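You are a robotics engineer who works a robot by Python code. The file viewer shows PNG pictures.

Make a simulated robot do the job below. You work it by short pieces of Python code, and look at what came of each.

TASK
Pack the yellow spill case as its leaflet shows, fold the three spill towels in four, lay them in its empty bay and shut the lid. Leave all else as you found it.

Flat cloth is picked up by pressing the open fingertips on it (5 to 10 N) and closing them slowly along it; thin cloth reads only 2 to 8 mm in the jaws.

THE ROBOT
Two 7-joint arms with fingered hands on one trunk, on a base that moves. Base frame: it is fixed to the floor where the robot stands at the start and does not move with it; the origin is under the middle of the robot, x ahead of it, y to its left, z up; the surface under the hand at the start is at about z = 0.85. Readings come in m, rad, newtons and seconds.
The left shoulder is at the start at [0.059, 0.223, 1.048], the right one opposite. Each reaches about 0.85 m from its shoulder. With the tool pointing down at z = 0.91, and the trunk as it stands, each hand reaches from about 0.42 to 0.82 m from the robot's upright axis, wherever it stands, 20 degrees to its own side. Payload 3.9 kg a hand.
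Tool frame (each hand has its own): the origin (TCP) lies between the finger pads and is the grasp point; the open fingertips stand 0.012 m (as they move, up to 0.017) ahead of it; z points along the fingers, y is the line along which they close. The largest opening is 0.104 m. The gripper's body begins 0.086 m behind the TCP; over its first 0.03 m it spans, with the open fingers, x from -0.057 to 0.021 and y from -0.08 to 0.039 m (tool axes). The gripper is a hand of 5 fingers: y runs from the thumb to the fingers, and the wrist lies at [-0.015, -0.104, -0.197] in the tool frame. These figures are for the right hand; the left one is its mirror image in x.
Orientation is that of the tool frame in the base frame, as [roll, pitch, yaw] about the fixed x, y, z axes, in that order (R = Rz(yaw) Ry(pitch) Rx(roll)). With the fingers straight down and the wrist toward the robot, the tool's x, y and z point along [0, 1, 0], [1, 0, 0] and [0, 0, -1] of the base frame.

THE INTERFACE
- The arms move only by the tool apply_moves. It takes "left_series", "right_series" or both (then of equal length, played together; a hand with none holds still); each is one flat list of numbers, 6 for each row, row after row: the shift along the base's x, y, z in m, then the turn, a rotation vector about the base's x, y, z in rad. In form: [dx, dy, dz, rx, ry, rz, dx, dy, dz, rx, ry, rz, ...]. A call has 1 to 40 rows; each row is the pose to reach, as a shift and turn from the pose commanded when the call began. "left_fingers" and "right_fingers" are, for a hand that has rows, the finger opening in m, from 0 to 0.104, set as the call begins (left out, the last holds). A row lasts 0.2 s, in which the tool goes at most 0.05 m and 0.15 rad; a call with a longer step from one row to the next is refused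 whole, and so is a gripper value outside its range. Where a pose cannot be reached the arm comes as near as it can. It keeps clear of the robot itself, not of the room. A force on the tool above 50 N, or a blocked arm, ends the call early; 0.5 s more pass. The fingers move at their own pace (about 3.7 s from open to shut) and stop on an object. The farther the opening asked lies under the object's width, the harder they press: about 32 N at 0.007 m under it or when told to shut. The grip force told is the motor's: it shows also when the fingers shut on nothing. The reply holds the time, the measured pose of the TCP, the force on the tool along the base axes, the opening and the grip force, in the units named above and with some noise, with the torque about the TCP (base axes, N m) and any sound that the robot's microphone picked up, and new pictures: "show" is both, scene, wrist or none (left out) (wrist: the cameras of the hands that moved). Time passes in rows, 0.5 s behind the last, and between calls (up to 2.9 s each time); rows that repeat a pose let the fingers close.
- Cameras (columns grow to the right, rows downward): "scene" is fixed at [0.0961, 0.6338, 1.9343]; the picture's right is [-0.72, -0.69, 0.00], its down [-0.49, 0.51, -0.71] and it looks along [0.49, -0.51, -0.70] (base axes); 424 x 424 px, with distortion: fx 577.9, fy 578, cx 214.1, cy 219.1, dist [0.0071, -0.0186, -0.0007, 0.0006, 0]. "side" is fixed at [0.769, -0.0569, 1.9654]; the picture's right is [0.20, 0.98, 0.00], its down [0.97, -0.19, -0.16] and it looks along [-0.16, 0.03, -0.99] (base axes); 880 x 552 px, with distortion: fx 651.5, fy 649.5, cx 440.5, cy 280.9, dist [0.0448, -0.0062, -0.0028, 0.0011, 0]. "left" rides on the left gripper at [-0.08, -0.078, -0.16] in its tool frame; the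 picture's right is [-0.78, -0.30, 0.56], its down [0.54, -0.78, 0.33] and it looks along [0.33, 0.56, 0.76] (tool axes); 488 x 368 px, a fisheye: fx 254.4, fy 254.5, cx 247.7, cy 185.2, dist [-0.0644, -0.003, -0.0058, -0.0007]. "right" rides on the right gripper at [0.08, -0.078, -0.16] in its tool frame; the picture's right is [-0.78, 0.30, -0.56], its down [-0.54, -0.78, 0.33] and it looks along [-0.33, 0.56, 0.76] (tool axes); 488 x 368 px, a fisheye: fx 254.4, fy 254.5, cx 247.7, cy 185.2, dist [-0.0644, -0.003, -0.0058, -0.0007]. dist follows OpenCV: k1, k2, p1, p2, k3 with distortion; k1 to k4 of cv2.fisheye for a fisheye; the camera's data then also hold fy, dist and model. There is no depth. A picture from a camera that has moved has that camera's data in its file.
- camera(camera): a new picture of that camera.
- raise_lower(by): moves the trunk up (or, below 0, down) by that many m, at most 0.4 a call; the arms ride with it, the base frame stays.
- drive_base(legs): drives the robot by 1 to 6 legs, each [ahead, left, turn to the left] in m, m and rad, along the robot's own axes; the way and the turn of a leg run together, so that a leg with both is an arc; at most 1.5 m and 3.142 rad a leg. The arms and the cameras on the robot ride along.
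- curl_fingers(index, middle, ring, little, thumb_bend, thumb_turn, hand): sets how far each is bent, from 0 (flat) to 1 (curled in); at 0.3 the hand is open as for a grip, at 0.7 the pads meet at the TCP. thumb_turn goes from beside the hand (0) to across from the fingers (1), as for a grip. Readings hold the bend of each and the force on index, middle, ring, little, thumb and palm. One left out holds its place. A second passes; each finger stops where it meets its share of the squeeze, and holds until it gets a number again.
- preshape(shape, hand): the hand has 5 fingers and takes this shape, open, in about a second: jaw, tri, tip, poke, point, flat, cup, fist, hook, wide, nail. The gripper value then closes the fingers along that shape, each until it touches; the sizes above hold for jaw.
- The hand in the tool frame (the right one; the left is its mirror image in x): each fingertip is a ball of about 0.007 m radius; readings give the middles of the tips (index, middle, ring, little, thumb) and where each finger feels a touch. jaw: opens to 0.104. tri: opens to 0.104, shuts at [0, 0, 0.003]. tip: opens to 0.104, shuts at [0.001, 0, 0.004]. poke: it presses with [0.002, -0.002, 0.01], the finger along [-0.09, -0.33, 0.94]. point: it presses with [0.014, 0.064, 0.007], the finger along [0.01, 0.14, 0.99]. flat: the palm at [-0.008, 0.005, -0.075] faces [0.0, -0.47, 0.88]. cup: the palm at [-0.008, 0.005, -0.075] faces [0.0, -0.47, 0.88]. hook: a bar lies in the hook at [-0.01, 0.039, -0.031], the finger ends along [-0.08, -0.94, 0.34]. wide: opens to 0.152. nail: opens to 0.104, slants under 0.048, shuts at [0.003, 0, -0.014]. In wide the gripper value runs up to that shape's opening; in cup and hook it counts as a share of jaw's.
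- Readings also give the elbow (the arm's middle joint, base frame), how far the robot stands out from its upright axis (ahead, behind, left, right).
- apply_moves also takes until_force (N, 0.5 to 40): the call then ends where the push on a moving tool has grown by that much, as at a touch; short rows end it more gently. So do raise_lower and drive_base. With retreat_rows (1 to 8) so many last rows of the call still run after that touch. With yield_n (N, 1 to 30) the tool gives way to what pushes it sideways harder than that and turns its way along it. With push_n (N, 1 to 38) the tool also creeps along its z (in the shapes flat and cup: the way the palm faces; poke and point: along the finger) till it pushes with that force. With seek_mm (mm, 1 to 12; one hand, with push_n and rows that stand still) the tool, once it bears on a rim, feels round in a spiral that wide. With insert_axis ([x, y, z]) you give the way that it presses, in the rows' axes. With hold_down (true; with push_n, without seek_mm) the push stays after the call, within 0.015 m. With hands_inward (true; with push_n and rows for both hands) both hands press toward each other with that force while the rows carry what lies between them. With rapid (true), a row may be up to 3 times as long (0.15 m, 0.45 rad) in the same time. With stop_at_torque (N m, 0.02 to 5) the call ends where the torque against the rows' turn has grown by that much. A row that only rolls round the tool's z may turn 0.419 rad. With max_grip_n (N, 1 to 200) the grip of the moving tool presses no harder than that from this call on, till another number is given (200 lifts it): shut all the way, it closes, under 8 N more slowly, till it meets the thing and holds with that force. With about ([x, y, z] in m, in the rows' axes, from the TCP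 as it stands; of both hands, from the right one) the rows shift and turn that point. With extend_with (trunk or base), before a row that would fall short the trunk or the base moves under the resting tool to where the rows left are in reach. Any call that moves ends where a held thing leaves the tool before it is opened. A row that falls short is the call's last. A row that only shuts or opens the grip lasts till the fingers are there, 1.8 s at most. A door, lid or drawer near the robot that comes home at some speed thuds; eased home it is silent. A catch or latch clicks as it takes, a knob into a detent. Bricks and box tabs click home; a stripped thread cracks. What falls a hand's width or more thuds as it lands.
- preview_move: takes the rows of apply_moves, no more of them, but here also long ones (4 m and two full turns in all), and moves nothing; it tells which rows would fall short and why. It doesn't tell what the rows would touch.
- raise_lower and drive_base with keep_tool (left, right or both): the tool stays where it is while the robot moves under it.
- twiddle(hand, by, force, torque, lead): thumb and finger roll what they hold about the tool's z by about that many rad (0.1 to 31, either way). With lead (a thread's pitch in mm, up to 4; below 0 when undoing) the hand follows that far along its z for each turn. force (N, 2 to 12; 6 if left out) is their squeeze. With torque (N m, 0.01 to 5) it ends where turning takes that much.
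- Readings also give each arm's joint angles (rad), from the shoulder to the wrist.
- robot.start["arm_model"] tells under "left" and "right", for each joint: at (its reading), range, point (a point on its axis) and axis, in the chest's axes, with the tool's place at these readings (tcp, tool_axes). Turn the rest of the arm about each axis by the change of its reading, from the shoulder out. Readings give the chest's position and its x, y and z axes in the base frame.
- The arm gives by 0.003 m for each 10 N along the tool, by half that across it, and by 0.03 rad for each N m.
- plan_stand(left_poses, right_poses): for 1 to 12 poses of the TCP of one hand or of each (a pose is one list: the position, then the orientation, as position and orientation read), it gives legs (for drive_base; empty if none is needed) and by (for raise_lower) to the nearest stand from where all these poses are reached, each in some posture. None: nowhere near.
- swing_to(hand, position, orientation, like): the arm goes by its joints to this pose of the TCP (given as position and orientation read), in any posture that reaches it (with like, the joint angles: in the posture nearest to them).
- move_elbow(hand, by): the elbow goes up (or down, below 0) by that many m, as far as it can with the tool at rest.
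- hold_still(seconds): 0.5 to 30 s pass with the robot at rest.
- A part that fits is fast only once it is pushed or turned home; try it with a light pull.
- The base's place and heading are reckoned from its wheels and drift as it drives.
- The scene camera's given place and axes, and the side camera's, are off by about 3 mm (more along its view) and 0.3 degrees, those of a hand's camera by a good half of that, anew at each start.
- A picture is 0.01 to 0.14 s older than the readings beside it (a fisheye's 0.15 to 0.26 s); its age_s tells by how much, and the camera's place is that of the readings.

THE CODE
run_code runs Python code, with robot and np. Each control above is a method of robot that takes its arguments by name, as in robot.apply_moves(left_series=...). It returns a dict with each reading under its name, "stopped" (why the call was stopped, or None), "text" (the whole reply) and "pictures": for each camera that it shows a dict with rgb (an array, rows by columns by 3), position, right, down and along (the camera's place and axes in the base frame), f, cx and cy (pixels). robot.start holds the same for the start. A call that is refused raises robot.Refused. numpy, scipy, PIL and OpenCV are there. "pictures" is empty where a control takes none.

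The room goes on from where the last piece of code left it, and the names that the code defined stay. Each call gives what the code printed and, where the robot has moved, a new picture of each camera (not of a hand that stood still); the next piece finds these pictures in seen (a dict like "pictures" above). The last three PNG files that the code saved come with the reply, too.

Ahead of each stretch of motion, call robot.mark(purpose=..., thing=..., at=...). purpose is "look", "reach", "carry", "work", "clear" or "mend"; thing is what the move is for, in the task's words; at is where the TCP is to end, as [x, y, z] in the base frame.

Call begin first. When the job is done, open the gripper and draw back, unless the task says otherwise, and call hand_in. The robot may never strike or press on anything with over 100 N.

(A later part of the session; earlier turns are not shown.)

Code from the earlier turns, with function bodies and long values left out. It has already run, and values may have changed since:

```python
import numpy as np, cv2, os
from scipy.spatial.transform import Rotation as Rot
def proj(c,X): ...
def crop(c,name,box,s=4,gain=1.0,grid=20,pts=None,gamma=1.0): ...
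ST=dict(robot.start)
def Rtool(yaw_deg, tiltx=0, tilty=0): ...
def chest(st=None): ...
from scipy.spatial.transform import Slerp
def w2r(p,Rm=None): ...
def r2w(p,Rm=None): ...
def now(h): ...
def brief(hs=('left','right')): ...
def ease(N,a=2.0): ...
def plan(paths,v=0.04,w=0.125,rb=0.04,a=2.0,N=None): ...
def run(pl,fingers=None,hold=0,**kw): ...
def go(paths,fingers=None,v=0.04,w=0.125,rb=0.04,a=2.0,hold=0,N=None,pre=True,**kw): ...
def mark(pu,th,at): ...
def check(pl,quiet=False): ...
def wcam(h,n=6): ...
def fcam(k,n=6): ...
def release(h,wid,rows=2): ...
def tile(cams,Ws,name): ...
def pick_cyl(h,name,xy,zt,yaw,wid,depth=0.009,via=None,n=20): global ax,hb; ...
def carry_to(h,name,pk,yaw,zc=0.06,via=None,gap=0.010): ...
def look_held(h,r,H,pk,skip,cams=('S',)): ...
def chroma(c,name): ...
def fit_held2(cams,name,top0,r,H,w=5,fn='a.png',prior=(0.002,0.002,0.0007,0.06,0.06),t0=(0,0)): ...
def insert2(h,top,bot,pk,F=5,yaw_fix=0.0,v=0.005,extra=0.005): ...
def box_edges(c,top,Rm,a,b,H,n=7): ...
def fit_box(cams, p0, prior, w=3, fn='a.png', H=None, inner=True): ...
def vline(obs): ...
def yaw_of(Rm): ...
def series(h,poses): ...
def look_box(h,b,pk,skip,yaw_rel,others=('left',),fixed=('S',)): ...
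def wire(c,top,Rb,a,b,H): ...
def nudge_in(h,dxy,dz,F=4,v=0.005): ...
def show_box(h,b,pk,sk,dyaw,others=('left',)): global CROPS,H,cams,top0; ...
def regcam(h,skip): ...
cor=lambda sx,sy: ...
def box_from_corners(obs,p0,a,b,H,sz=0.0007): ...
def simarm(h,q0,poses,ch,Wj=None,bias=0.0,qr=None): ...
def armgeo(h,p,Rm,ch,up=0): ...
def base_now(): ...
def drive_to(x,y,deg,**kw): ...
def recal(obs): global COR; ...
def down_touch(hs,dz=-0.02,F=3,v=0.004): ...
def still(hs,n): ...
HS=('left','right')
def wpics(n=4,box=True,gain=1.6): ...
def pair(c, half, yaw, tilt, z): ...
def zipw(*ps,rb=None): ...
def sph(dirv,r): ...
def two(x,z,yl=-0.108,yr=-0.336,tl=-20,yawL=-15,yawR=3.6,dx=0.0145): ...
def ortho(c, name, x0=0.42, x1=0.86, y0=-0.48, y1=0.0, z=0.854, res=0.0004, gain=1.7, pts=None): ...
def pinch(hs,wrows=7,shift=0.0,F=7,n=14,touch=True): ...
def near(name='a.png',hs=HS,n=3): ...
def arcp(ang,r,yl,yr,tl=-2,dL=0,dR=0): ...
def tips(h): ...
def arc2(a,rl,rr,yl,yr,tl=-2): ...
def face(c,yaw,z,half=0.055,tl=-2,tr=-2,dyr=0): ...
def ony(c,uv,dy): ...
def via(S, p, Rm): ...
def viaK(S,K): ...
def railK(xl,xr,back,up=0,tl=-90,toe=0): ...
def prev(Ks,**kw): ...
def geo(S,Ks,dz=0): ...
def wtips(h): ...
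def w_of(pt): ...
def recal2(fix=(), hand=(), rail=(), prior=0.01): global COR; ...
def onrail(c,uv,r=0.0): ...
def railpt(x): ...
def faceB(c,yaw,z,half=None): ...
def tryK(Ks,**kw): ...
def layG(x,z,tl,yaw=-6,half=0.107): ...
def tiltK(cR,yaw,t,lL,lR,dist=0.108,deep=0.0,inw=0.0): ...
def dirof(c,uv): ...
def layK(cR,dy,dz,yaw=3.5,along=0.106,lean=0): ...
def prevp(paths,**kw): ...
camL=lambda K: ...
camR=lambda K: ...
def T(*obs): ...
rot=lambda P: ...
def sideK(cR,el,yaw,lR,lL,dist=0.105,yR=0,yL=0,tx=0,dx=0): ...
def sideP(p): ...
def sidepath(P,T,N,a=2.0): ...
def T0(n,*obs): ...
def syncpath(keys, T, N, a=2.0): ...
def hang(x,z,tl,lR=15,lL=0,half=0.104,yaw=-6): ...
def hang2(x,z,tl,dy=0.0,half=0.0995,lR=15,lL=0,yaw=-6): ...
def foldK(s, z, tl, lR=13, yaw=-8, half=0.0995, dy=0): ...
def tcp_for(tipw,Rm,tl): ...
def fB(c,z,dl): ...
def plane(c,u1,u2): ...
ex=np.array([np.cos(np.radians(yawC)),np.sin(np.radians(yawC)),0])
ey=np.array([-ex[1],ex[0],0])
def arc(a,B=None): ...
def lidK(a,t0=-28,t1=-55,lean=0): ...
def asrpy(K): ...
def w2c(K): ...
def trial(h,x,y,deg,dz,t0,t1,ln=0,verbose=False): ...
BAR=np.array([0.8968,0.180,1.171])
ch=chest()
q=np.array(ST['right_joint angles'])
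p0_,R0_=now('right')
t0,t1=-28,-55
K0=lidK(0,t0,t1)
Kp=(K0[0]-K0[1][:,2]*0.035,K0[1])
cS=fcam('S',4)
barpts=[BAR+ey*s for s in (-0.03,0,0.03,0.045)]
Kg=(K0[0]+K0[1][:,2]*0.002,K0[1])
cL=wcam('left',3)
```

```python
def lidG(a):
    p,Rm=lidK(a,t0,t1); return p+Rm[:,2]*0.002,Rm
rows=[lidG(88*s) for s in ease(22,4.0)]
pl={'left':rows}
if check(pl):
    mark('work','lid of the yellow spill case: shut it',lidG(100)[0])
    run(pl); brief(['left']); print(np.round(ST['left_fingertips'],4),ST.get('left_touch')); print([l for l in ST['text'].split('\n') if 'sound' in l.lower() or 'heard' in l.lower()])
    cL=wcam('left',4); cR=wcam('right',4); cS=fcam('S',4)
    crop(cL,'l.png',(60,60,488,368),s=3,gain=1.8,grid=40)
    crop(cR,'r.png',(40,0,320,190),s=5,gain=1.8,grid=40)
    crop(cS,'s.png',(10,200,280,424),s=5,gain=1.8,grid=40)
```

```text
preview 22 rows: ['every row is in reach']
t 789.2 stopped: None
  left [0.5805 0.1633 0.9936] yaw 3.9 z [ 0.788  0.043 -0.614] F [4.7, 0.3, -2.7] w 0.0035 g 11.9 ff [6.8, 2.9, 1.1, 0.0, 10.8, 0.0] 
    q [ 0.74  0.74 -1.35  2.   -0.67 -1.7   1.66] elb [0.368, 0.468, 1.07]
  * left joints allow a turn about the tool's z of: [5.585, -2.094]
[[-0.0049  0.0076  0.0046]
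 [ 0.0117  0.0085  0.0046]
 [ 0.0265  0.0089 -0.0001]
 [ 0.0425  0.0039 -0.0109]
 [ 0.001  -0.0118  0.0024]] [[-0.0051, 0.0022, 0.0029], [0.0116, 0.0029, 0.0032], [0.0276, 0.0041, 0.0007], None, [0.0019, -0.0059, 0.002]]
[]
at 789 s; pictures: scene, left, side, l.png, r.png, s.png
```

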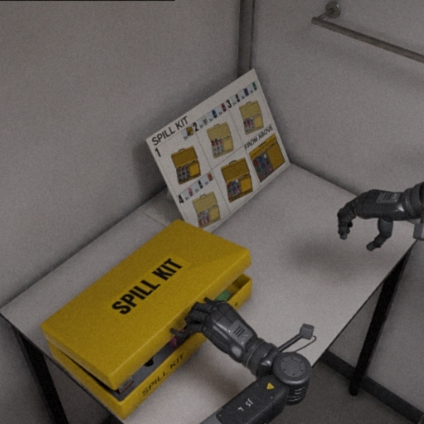

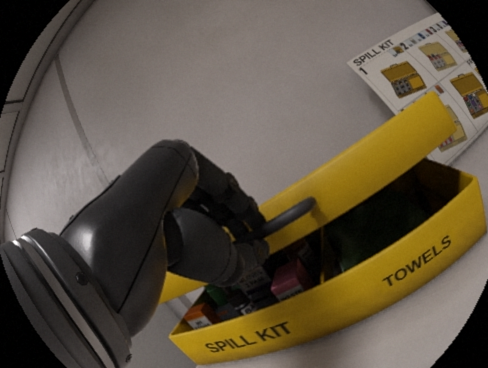

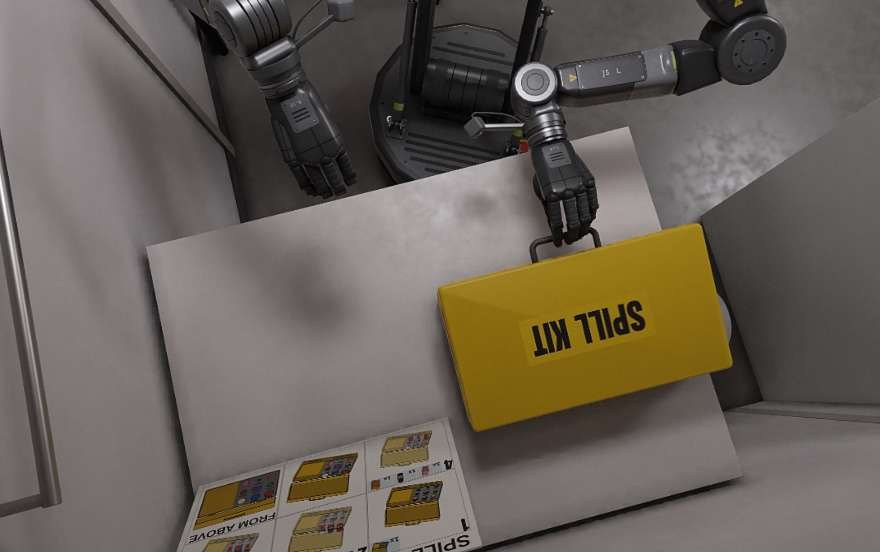

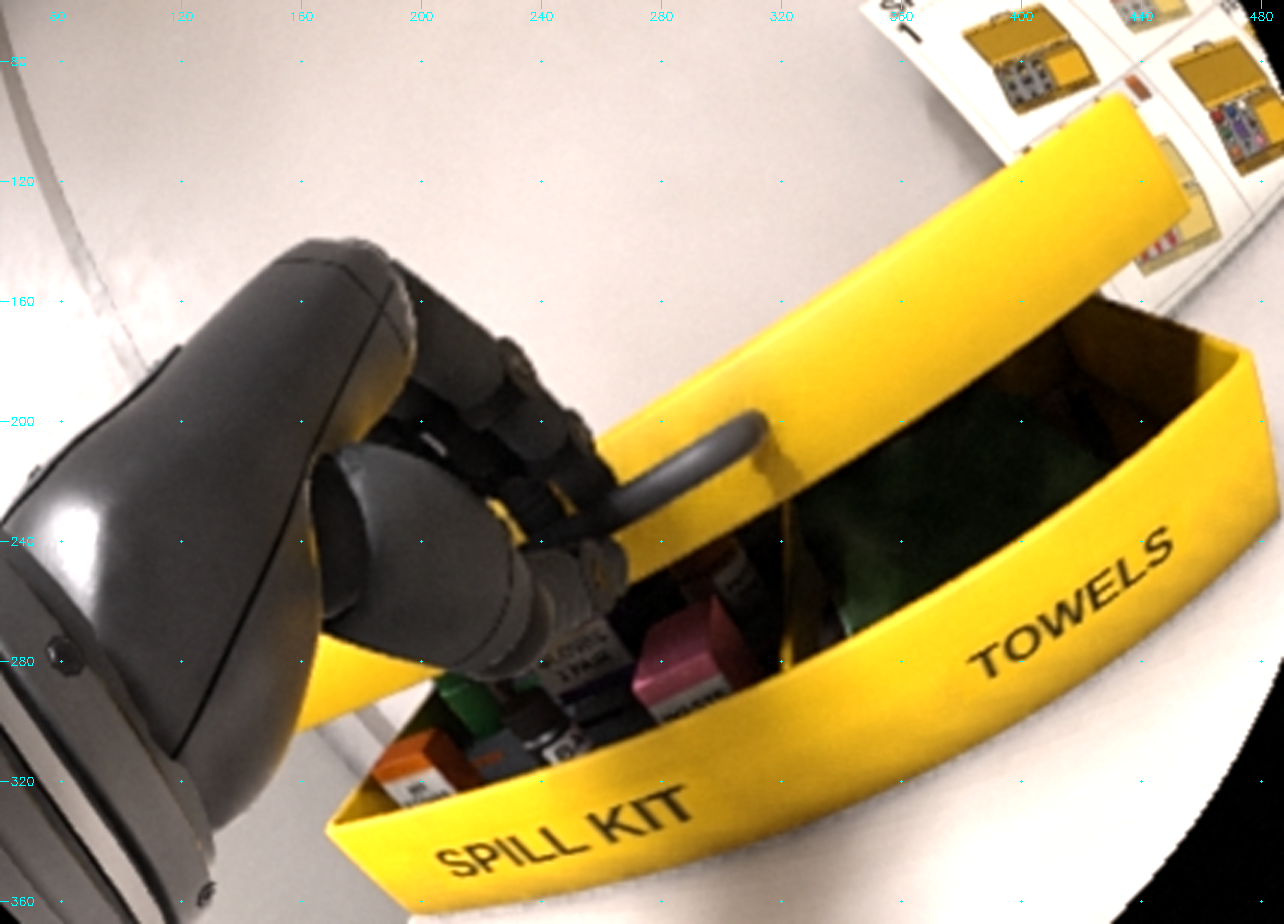

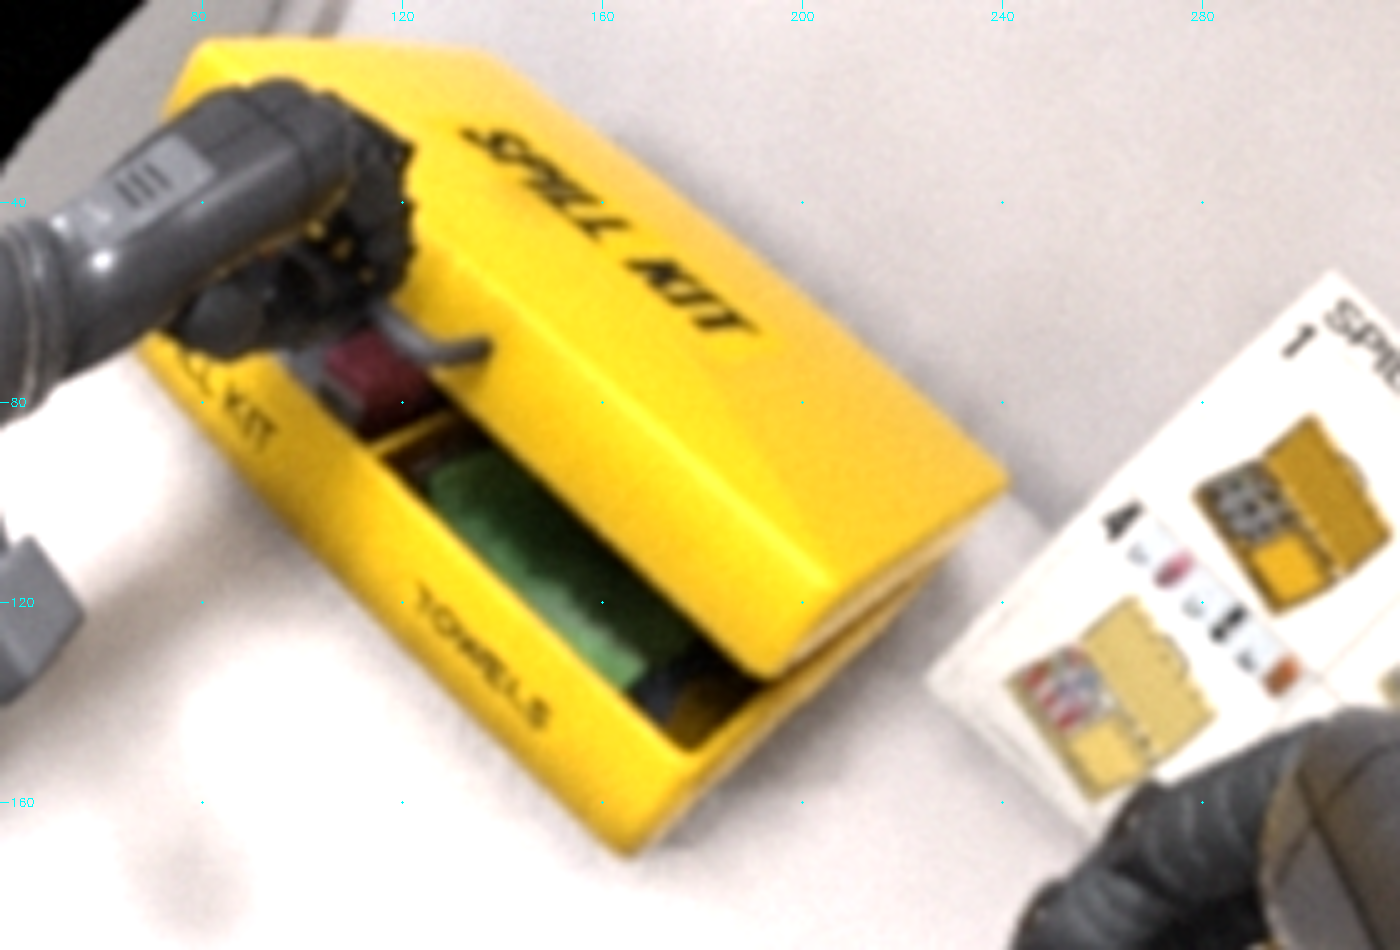

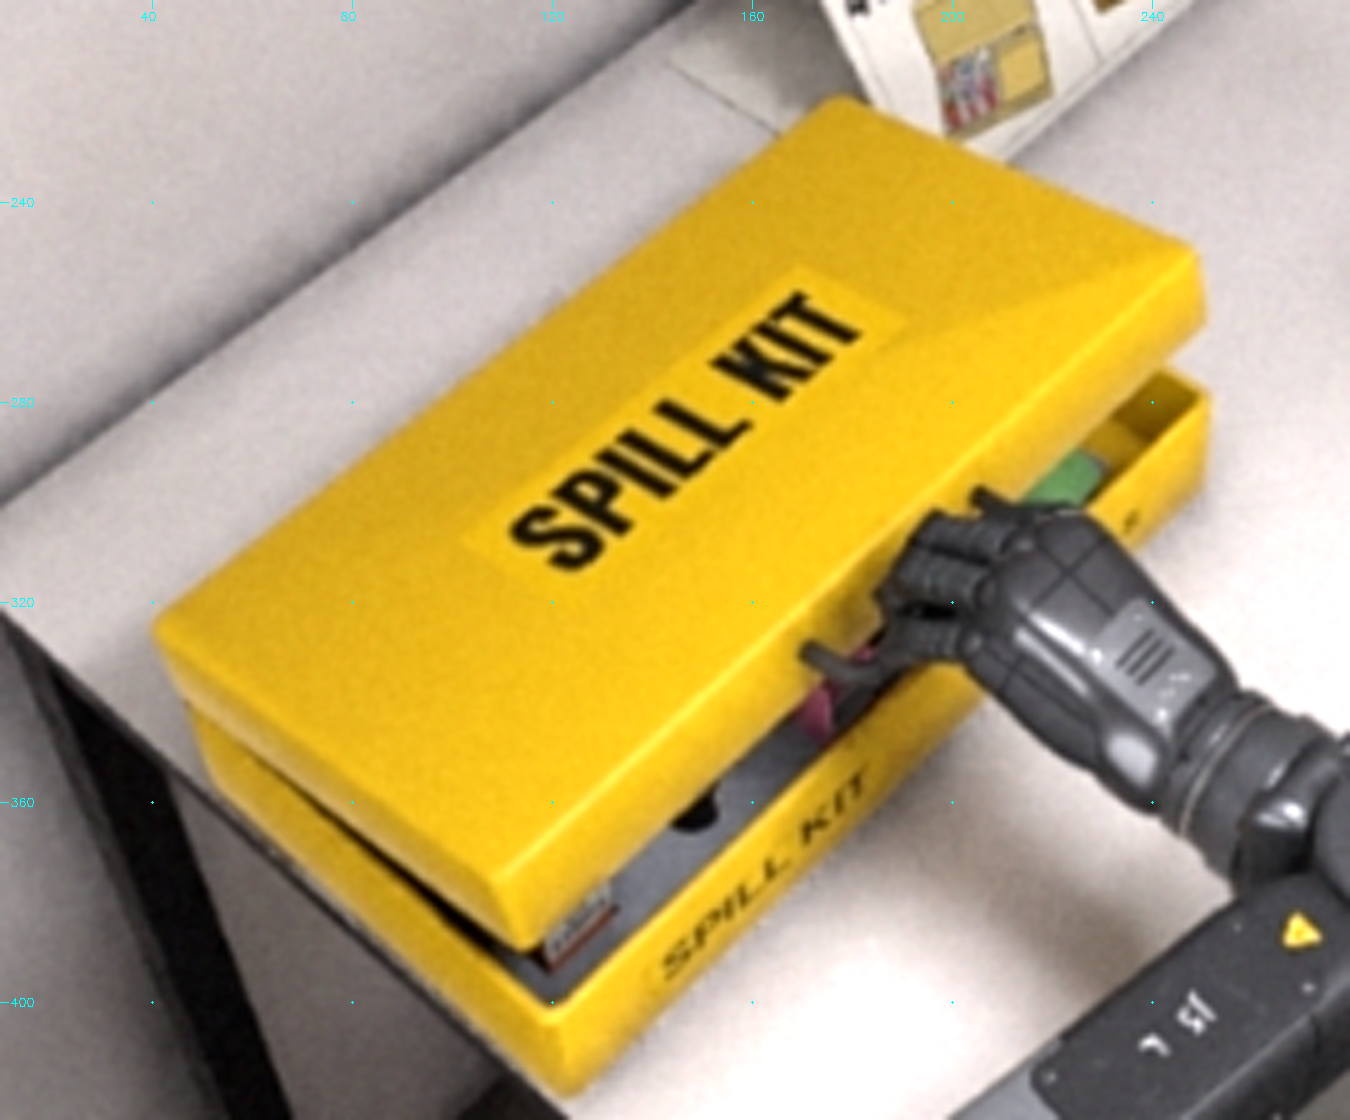

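```python
rows=[]
for i,a in enumerate(list(np.linspace(89,98,9))+list(np.linspace(98.6,102,7))):
    p,Rm=lidG(a); rows.append((p+ex*0.002*min(1,(i+1)/3),Rm))
if check({'left':rows}):
    run({'left':rows},until_force=8); brief(['left']); print(ST['text'][-900:])
    cL=wcam('left',4); cR=wcam('right',4); cS=fcam('S',4)
    crop(cL,'l.png',(60,60,488,368),s=3,gain=1.8,grid=40)
    crop(cR,'r.png',(40,0,320,190),s=5,gain=1.8,grid=40)
```

```text
preview 16 rows: ['every row is in reach']
t 793.1 stopped: stopped in row 16 (left hand): the force on the tool changed by as much as was asked; the commanded pose now lies on the row's line, as far along as the tool got
  left [0.5719 0.1621 0.9362] yaw 2.7 z [ 0.821  0.051 -0.569] F [2.6, 2.5, -1.9] w 0.0035 g 12.0 ff [5.7, 2.9, 1.9, 0.2, 11.0, 0.0] 
    q [ 0.66  0.67 -1.43  1.84 -0.82 -1.69  1.79] elb [0.353, 0.457, 1.046]
  * left joints allow a turn about the tool's z of: [5.585, -2.269]
  * stopped in row 16 (left hand): the force on the tool changed by as much as was asked; the commanded pose now lies on the row's line, as far along as the tool got
r_width: 0.0403
right_grasp_force: 0.1
right_shape: jaw
right_bend: [0.55, 0.55, 0.54, 0.55, 0.55, 1.0]
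right_finger forces: [0.1, 0.0, 0.1, 0.1, 0.0, 0.0]
right_fingertips: [[0.0064, 0.027, 0.0038], [-0.0106, 0.0271, 0.0038], [-0.0281, 0.0287, 0.0001], [-0.0424, 0.028, -0.0123], [0.0001, -0.0279, 0.0027]]
right_joint angles: [1.082, 0.707, -0.89, 1.925, 1.045, -1.232, 0.346]
right_elbow: [0.067, -0.331, 1.146]
left joints allow a turn about the tool's z of: [5.585, -2.269]
trunk travel left (down, up): [-0.371, 0.021]
robot x, y, heading: [0.0216, 0.1565, -0.431]
stands out: [0.57, 0.32, 0.48, 0.5]
chest position: [-0.0042, 0.168, 1.2563]
chest axes: [[0.9096, -0.4156, -0.004], [0.4156, 0.9096, -0.0005], [0.0039, -0.0012, 1.0]]
stopped in row 16 (left hand): the force on the tool changed by as much as was asked; the commanded pose now lies on the row's line, as far along as the tool got
at 793 s; pictures: scene, left, side, l.png, r.png
```

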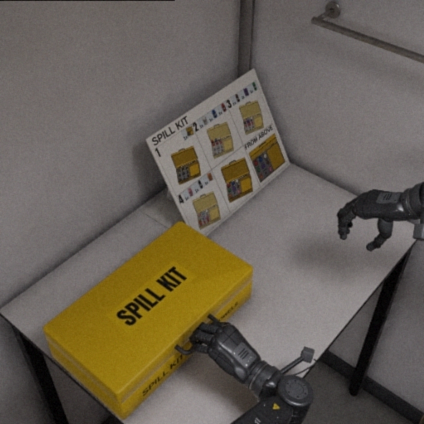

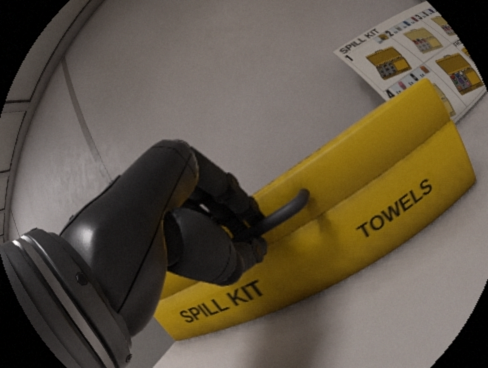

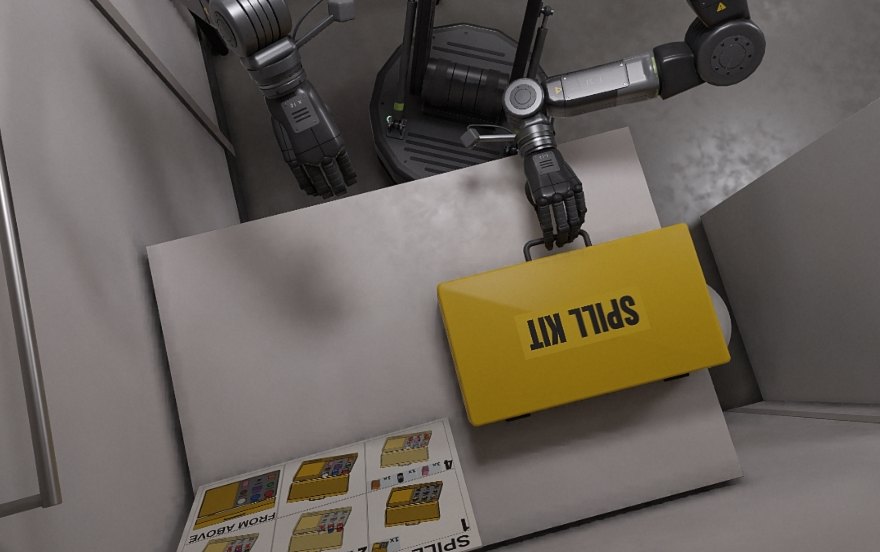

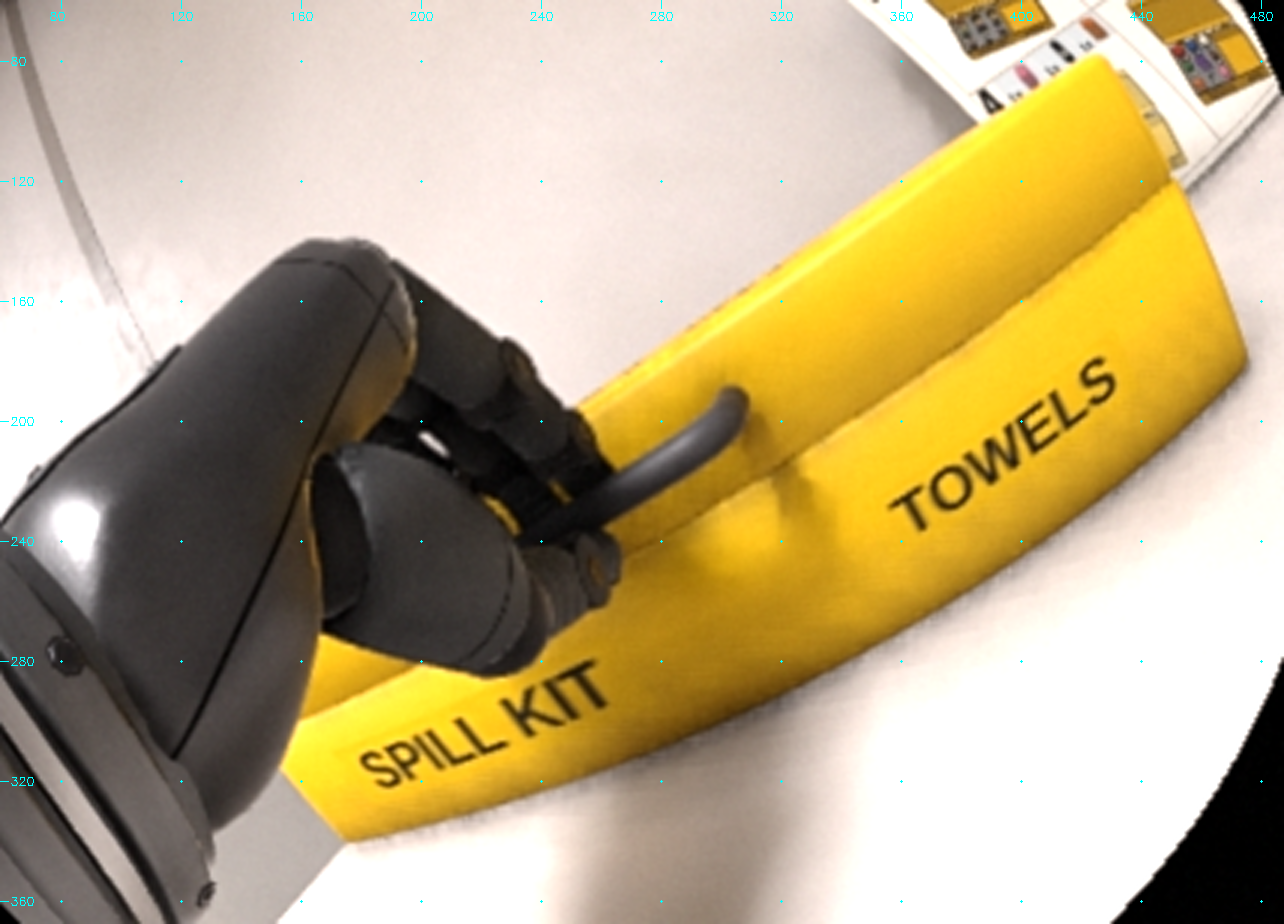

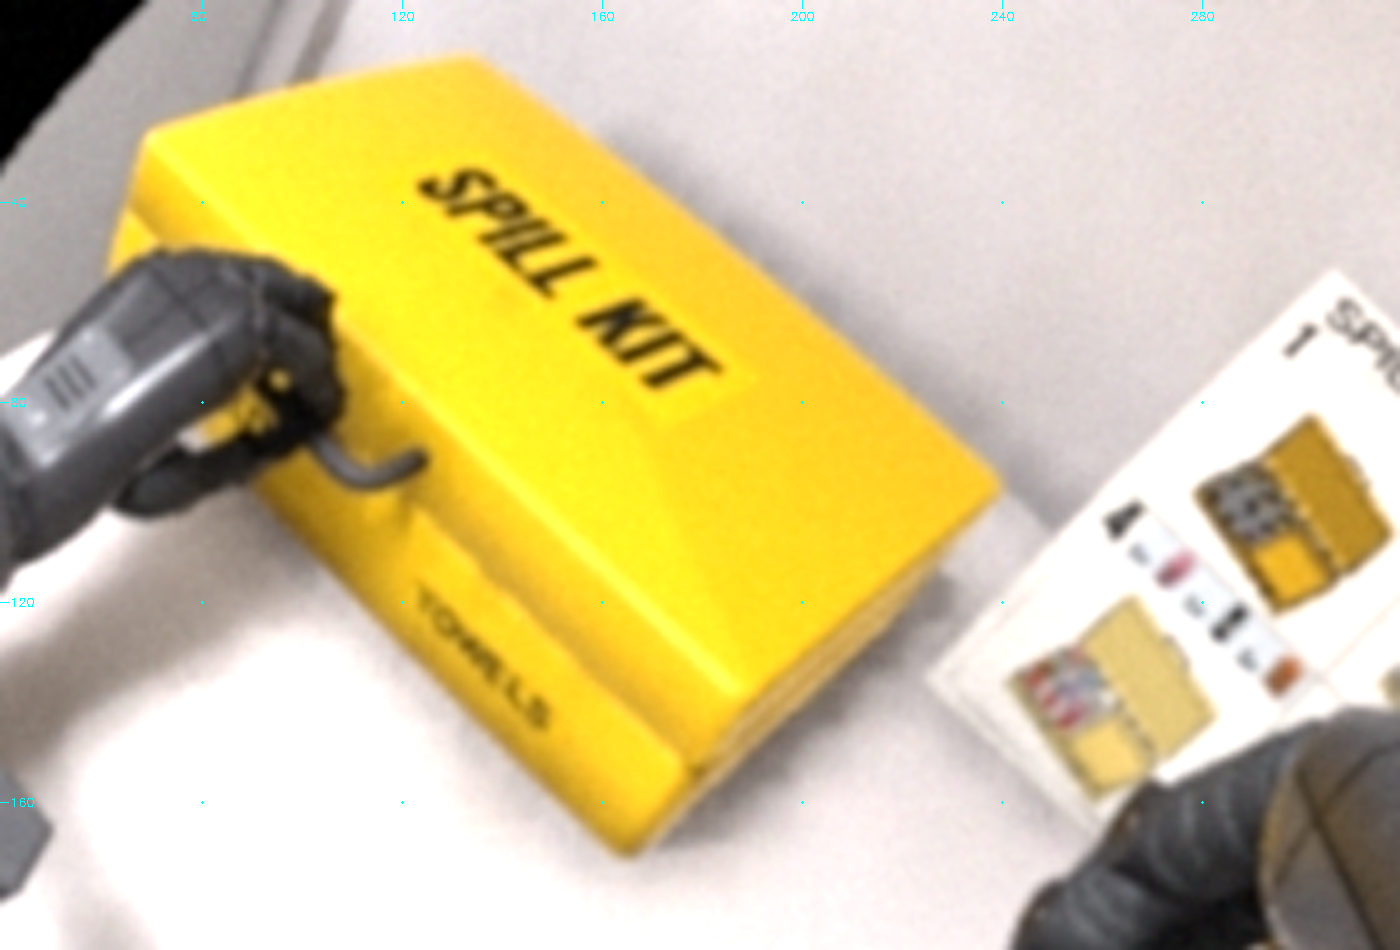

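```python
p,Rm=now('left'); rest=np.array([0.48,0.21,1.05])
mark('clear','lid handle of the yellow spill case',rest)
pl=plan({'left':[(p-Rm[:,2]*0.045,Rm),(rest,Rtool(-10,-30,0))]},v=0.018,w=0.08,rb=0.02)
pl={'left':[(p,Rm)]*4+pl['left']}
if check(pl):
    run(pl,{'left':0.03}); brief(HS)
    cL=wcam('left',5); cR=wcam('right',5); cS=fcam('S',6); cD=fcam('D',6)
    crop(cR,'r.png',(40,0,320,190),s=5,gain=1.7,grid=40)
    crop(cS,'s.png',(10,200,280,424),s=5,gain=1.8,grid=40)
    crop(cD,'d.png',(400,190,780,460),s=4,gain=1.5,grid=20)
```

```text
preview 15 rows: ['left hand would fall short: row 14, 15 (row 14: joint 4 at its end (1 is at the shoulder); short by 0.015 m and 0.052 rad; the last pose is in reach with the trunk moved by -0.3 m; with extend_with the robot looks for a place from which the rows are in reach)']
at 793 s; pictures: scene, side
```

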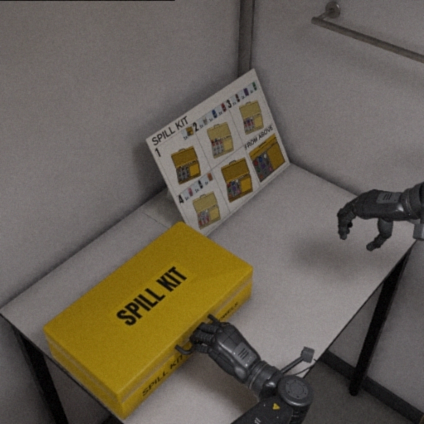

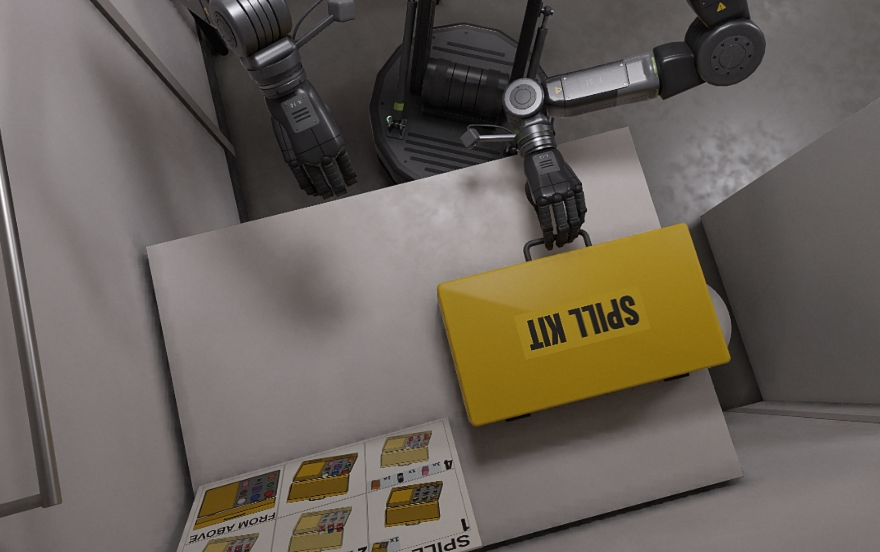

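```python
p,Rm=now('left')
for rest,Rr_ in ((np.array([0.49,0.09,1.06]),Rtool(-24,-30,0)),(np.array([0.51,0.10,1.07]),Rtool(-24,-25,0)),(np.array([0.53,0.14,1.09]),Rtool(-15,-25,0))):
    pl=plan({'left':[(p-Rm[:,2]*0.045,Rm),(rest,Rr_)]},v=0.018,w=0.08,rb=0.02)
    pl={'left':[(p,Rm)]*4+pl['left']}
    if check(pl): break
else: raise RuntimeError('none')
print(rest,camL((rest,Rr_)),camR(now('right')))
mark('clear','lid handle of the yellow spill case',rest)
run(pl,{'left':0.03}); brief(HS)
cL=wcam('left',5); cR=wcam('right',5); cS=fcam('S',6); cD=fcam('D',6)
crop(cR,'r.png',(40,0,320,190),s=5,gain=1.7,grid=40)
crop(cS,'s.png',(10,200,280,424),s=5,gain=1.8,grid=40)
crop(cD,'d.png',(400,190,780,460),s=4,gain=1.5,grid=20)
```

```text
preview 17 rows: ['every row is in reach']
[0.49 0.09 1.06] [0.3227 0.0769 1.1596] [ 0.3184 -0.091   1.2355]
t 798.0 stopped: None
  left [0.4882 0.0892 1.0599] yaw -24.2 z [ 0.451 -0.206 -0.869] F [-0.5, 0.3, -0.1] w 0.0322 g 0.0 ff [0.0, 0.0, 0.1, 0.1, 0.0, 0.1] 
    q [ 0.93  0.78 -1.2   2.37  0.03 -1.56  1.31] elb [0.396, 0.469, 1.116]
  right [ 0.4389 -0.1418  1.0909] yaw 14.8 z [ 0.163  0.046 -0.985] F [0.0, -0.8, -0.2] w 0.0403 g 0.1 ff [0.0, 0.0, 0.0, 0.0, 0.0, 0.0] 
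    q [ 1.08  0.71 -0.89  1.92  1.04 -1.23  0.35] elb [0.067, -0.331, 1.146]
  * left joints allow a turn about the tool's z of: [5.236, -0.524]
at 798 s; pictures: scene, left, side, r.png, s.png, d.png
```

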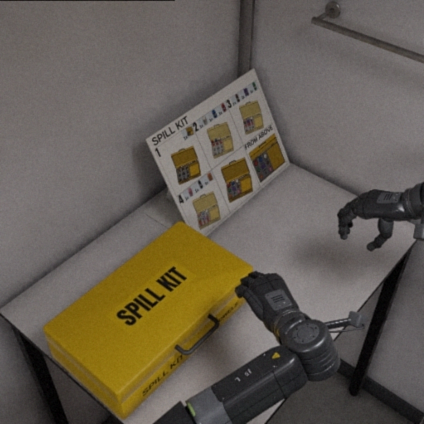

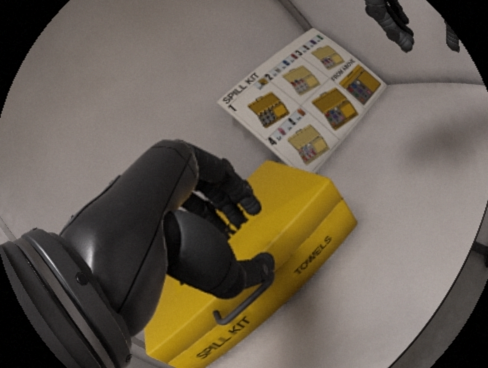

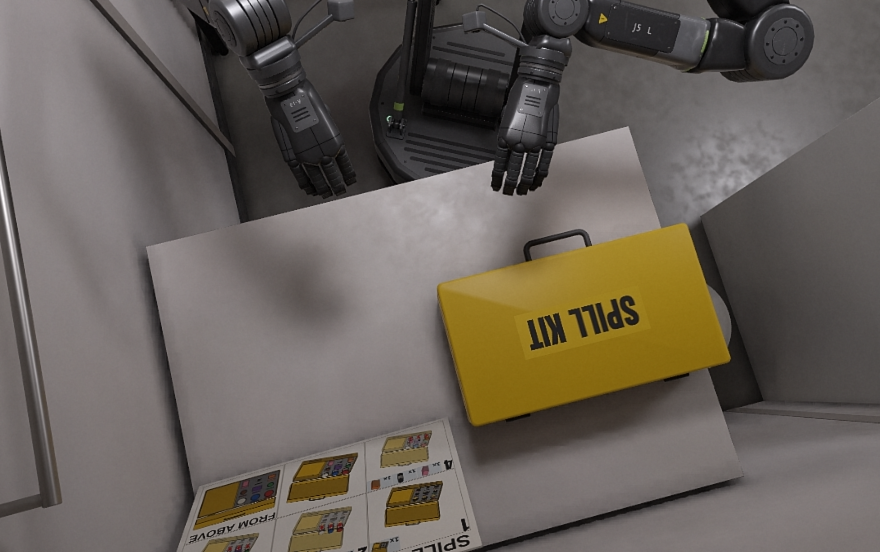

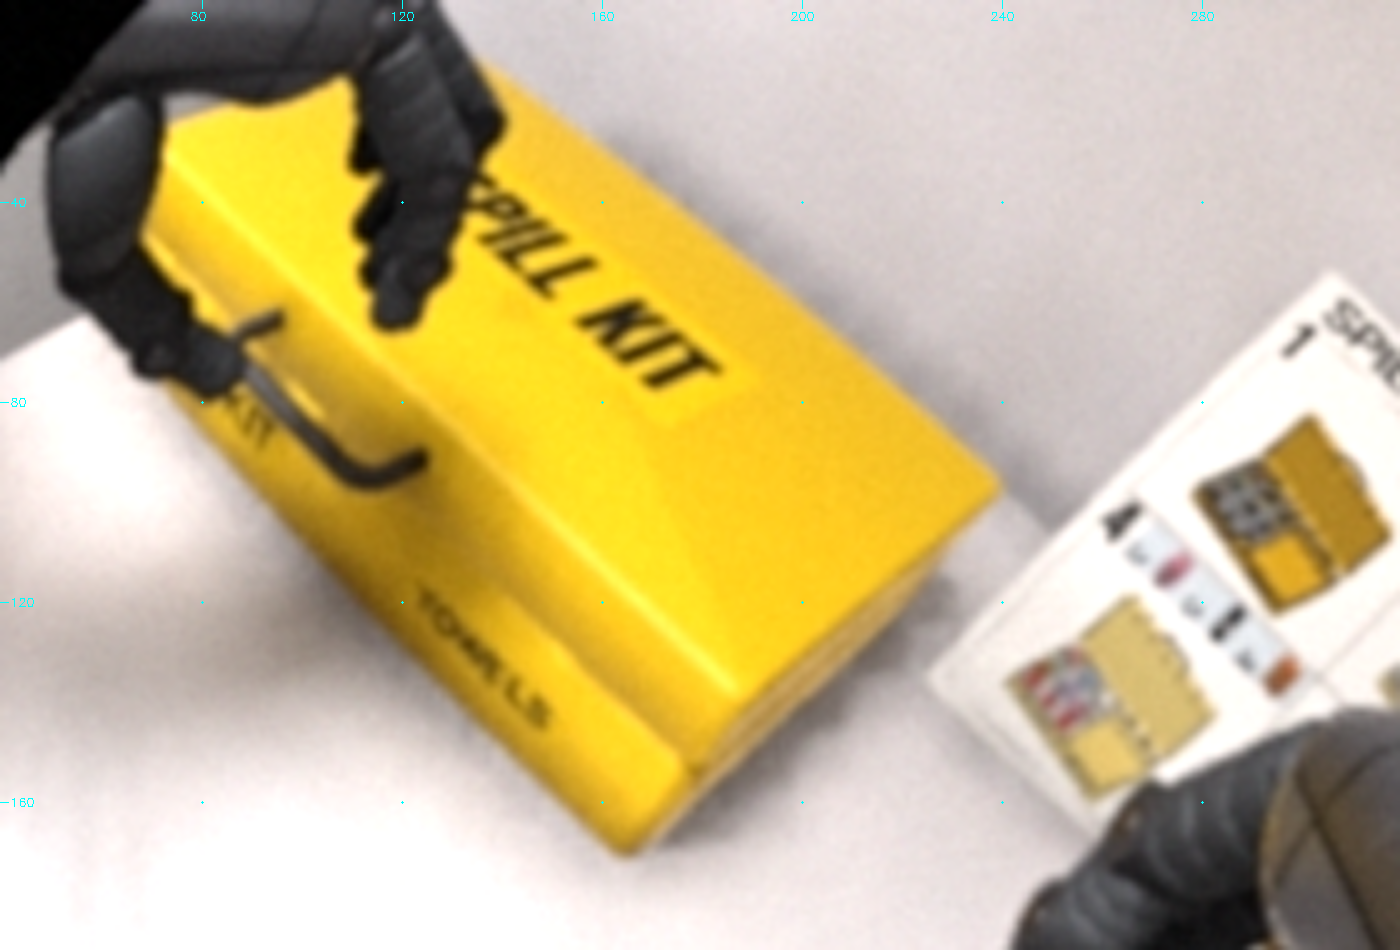

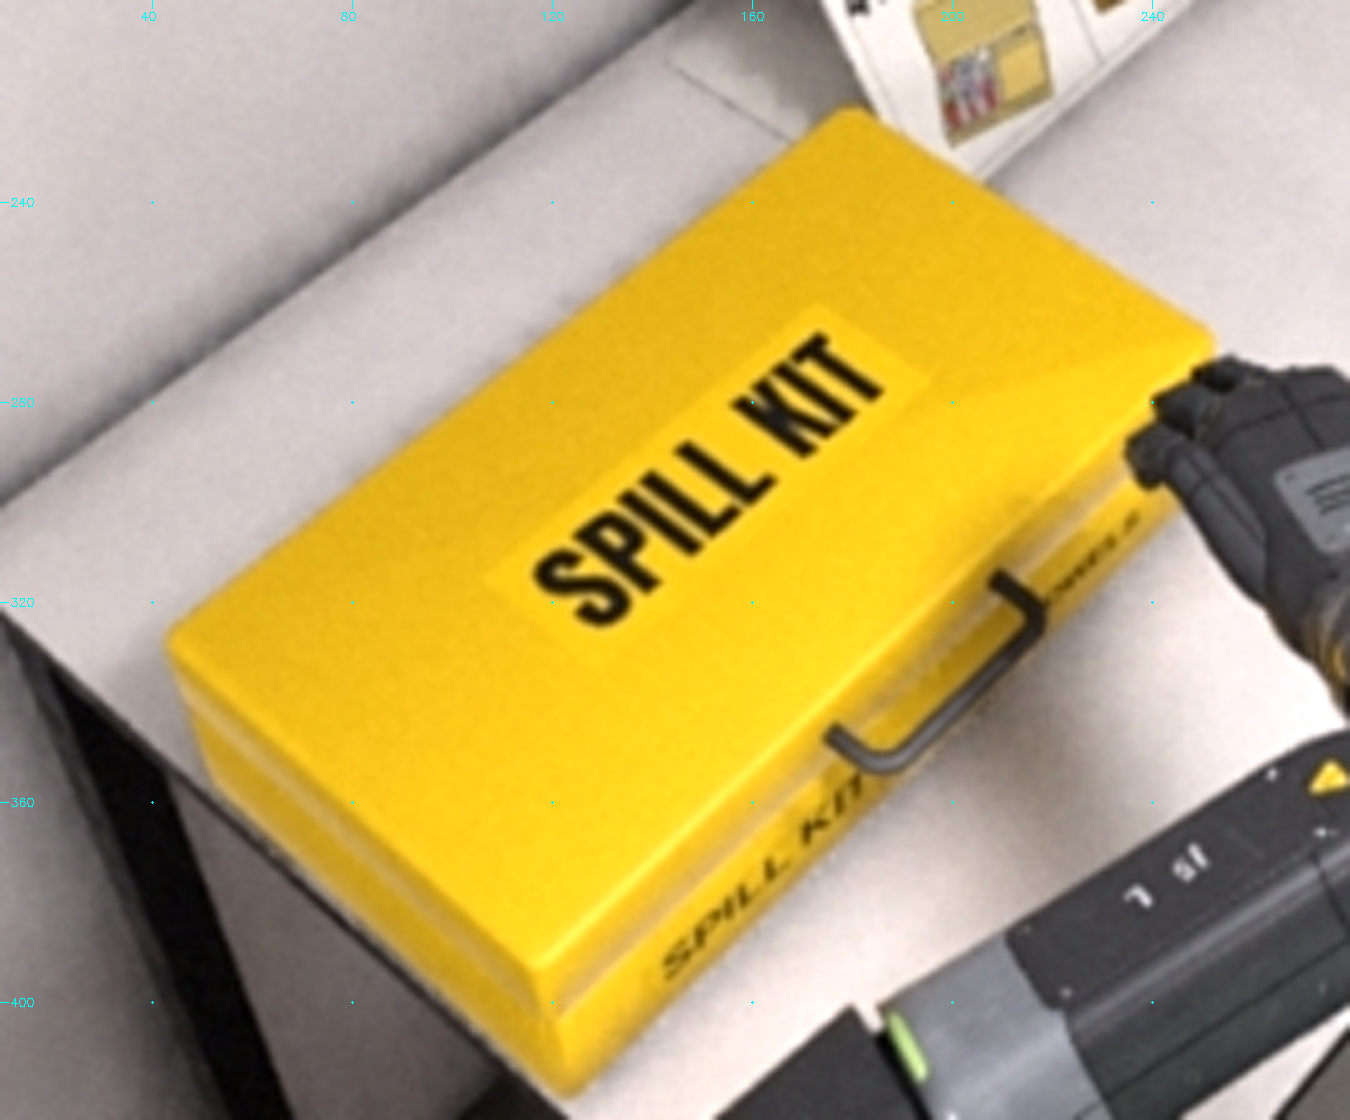

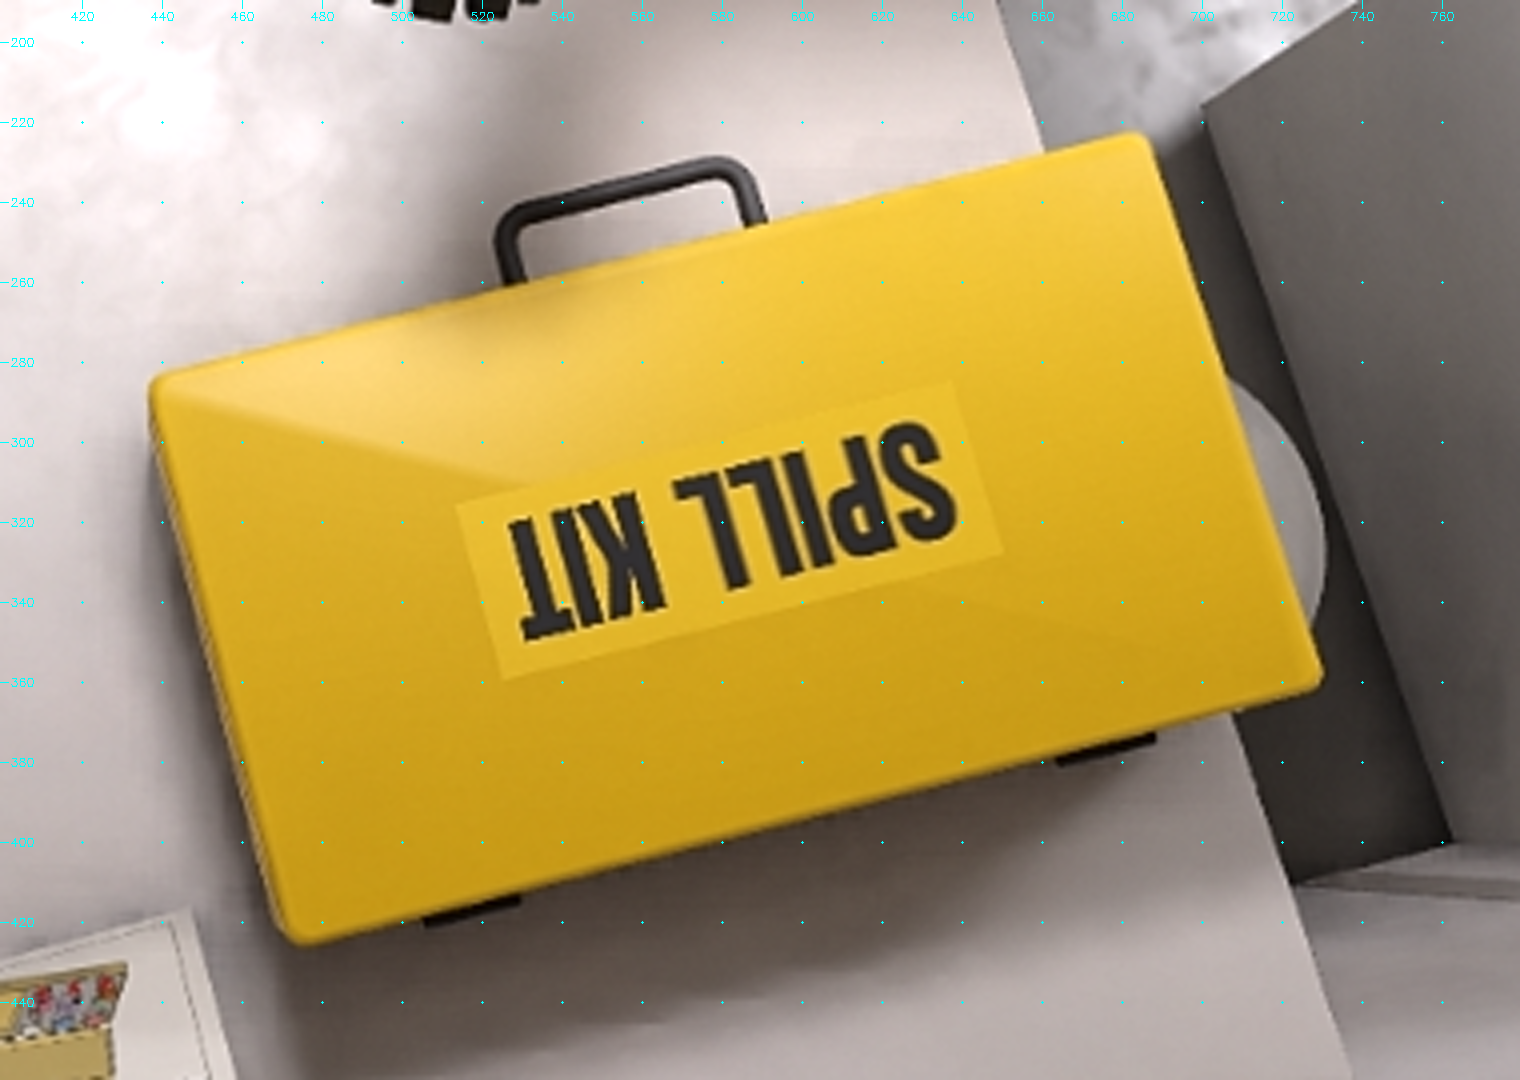

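Request:
hand_in()

```text
Handed in.
```

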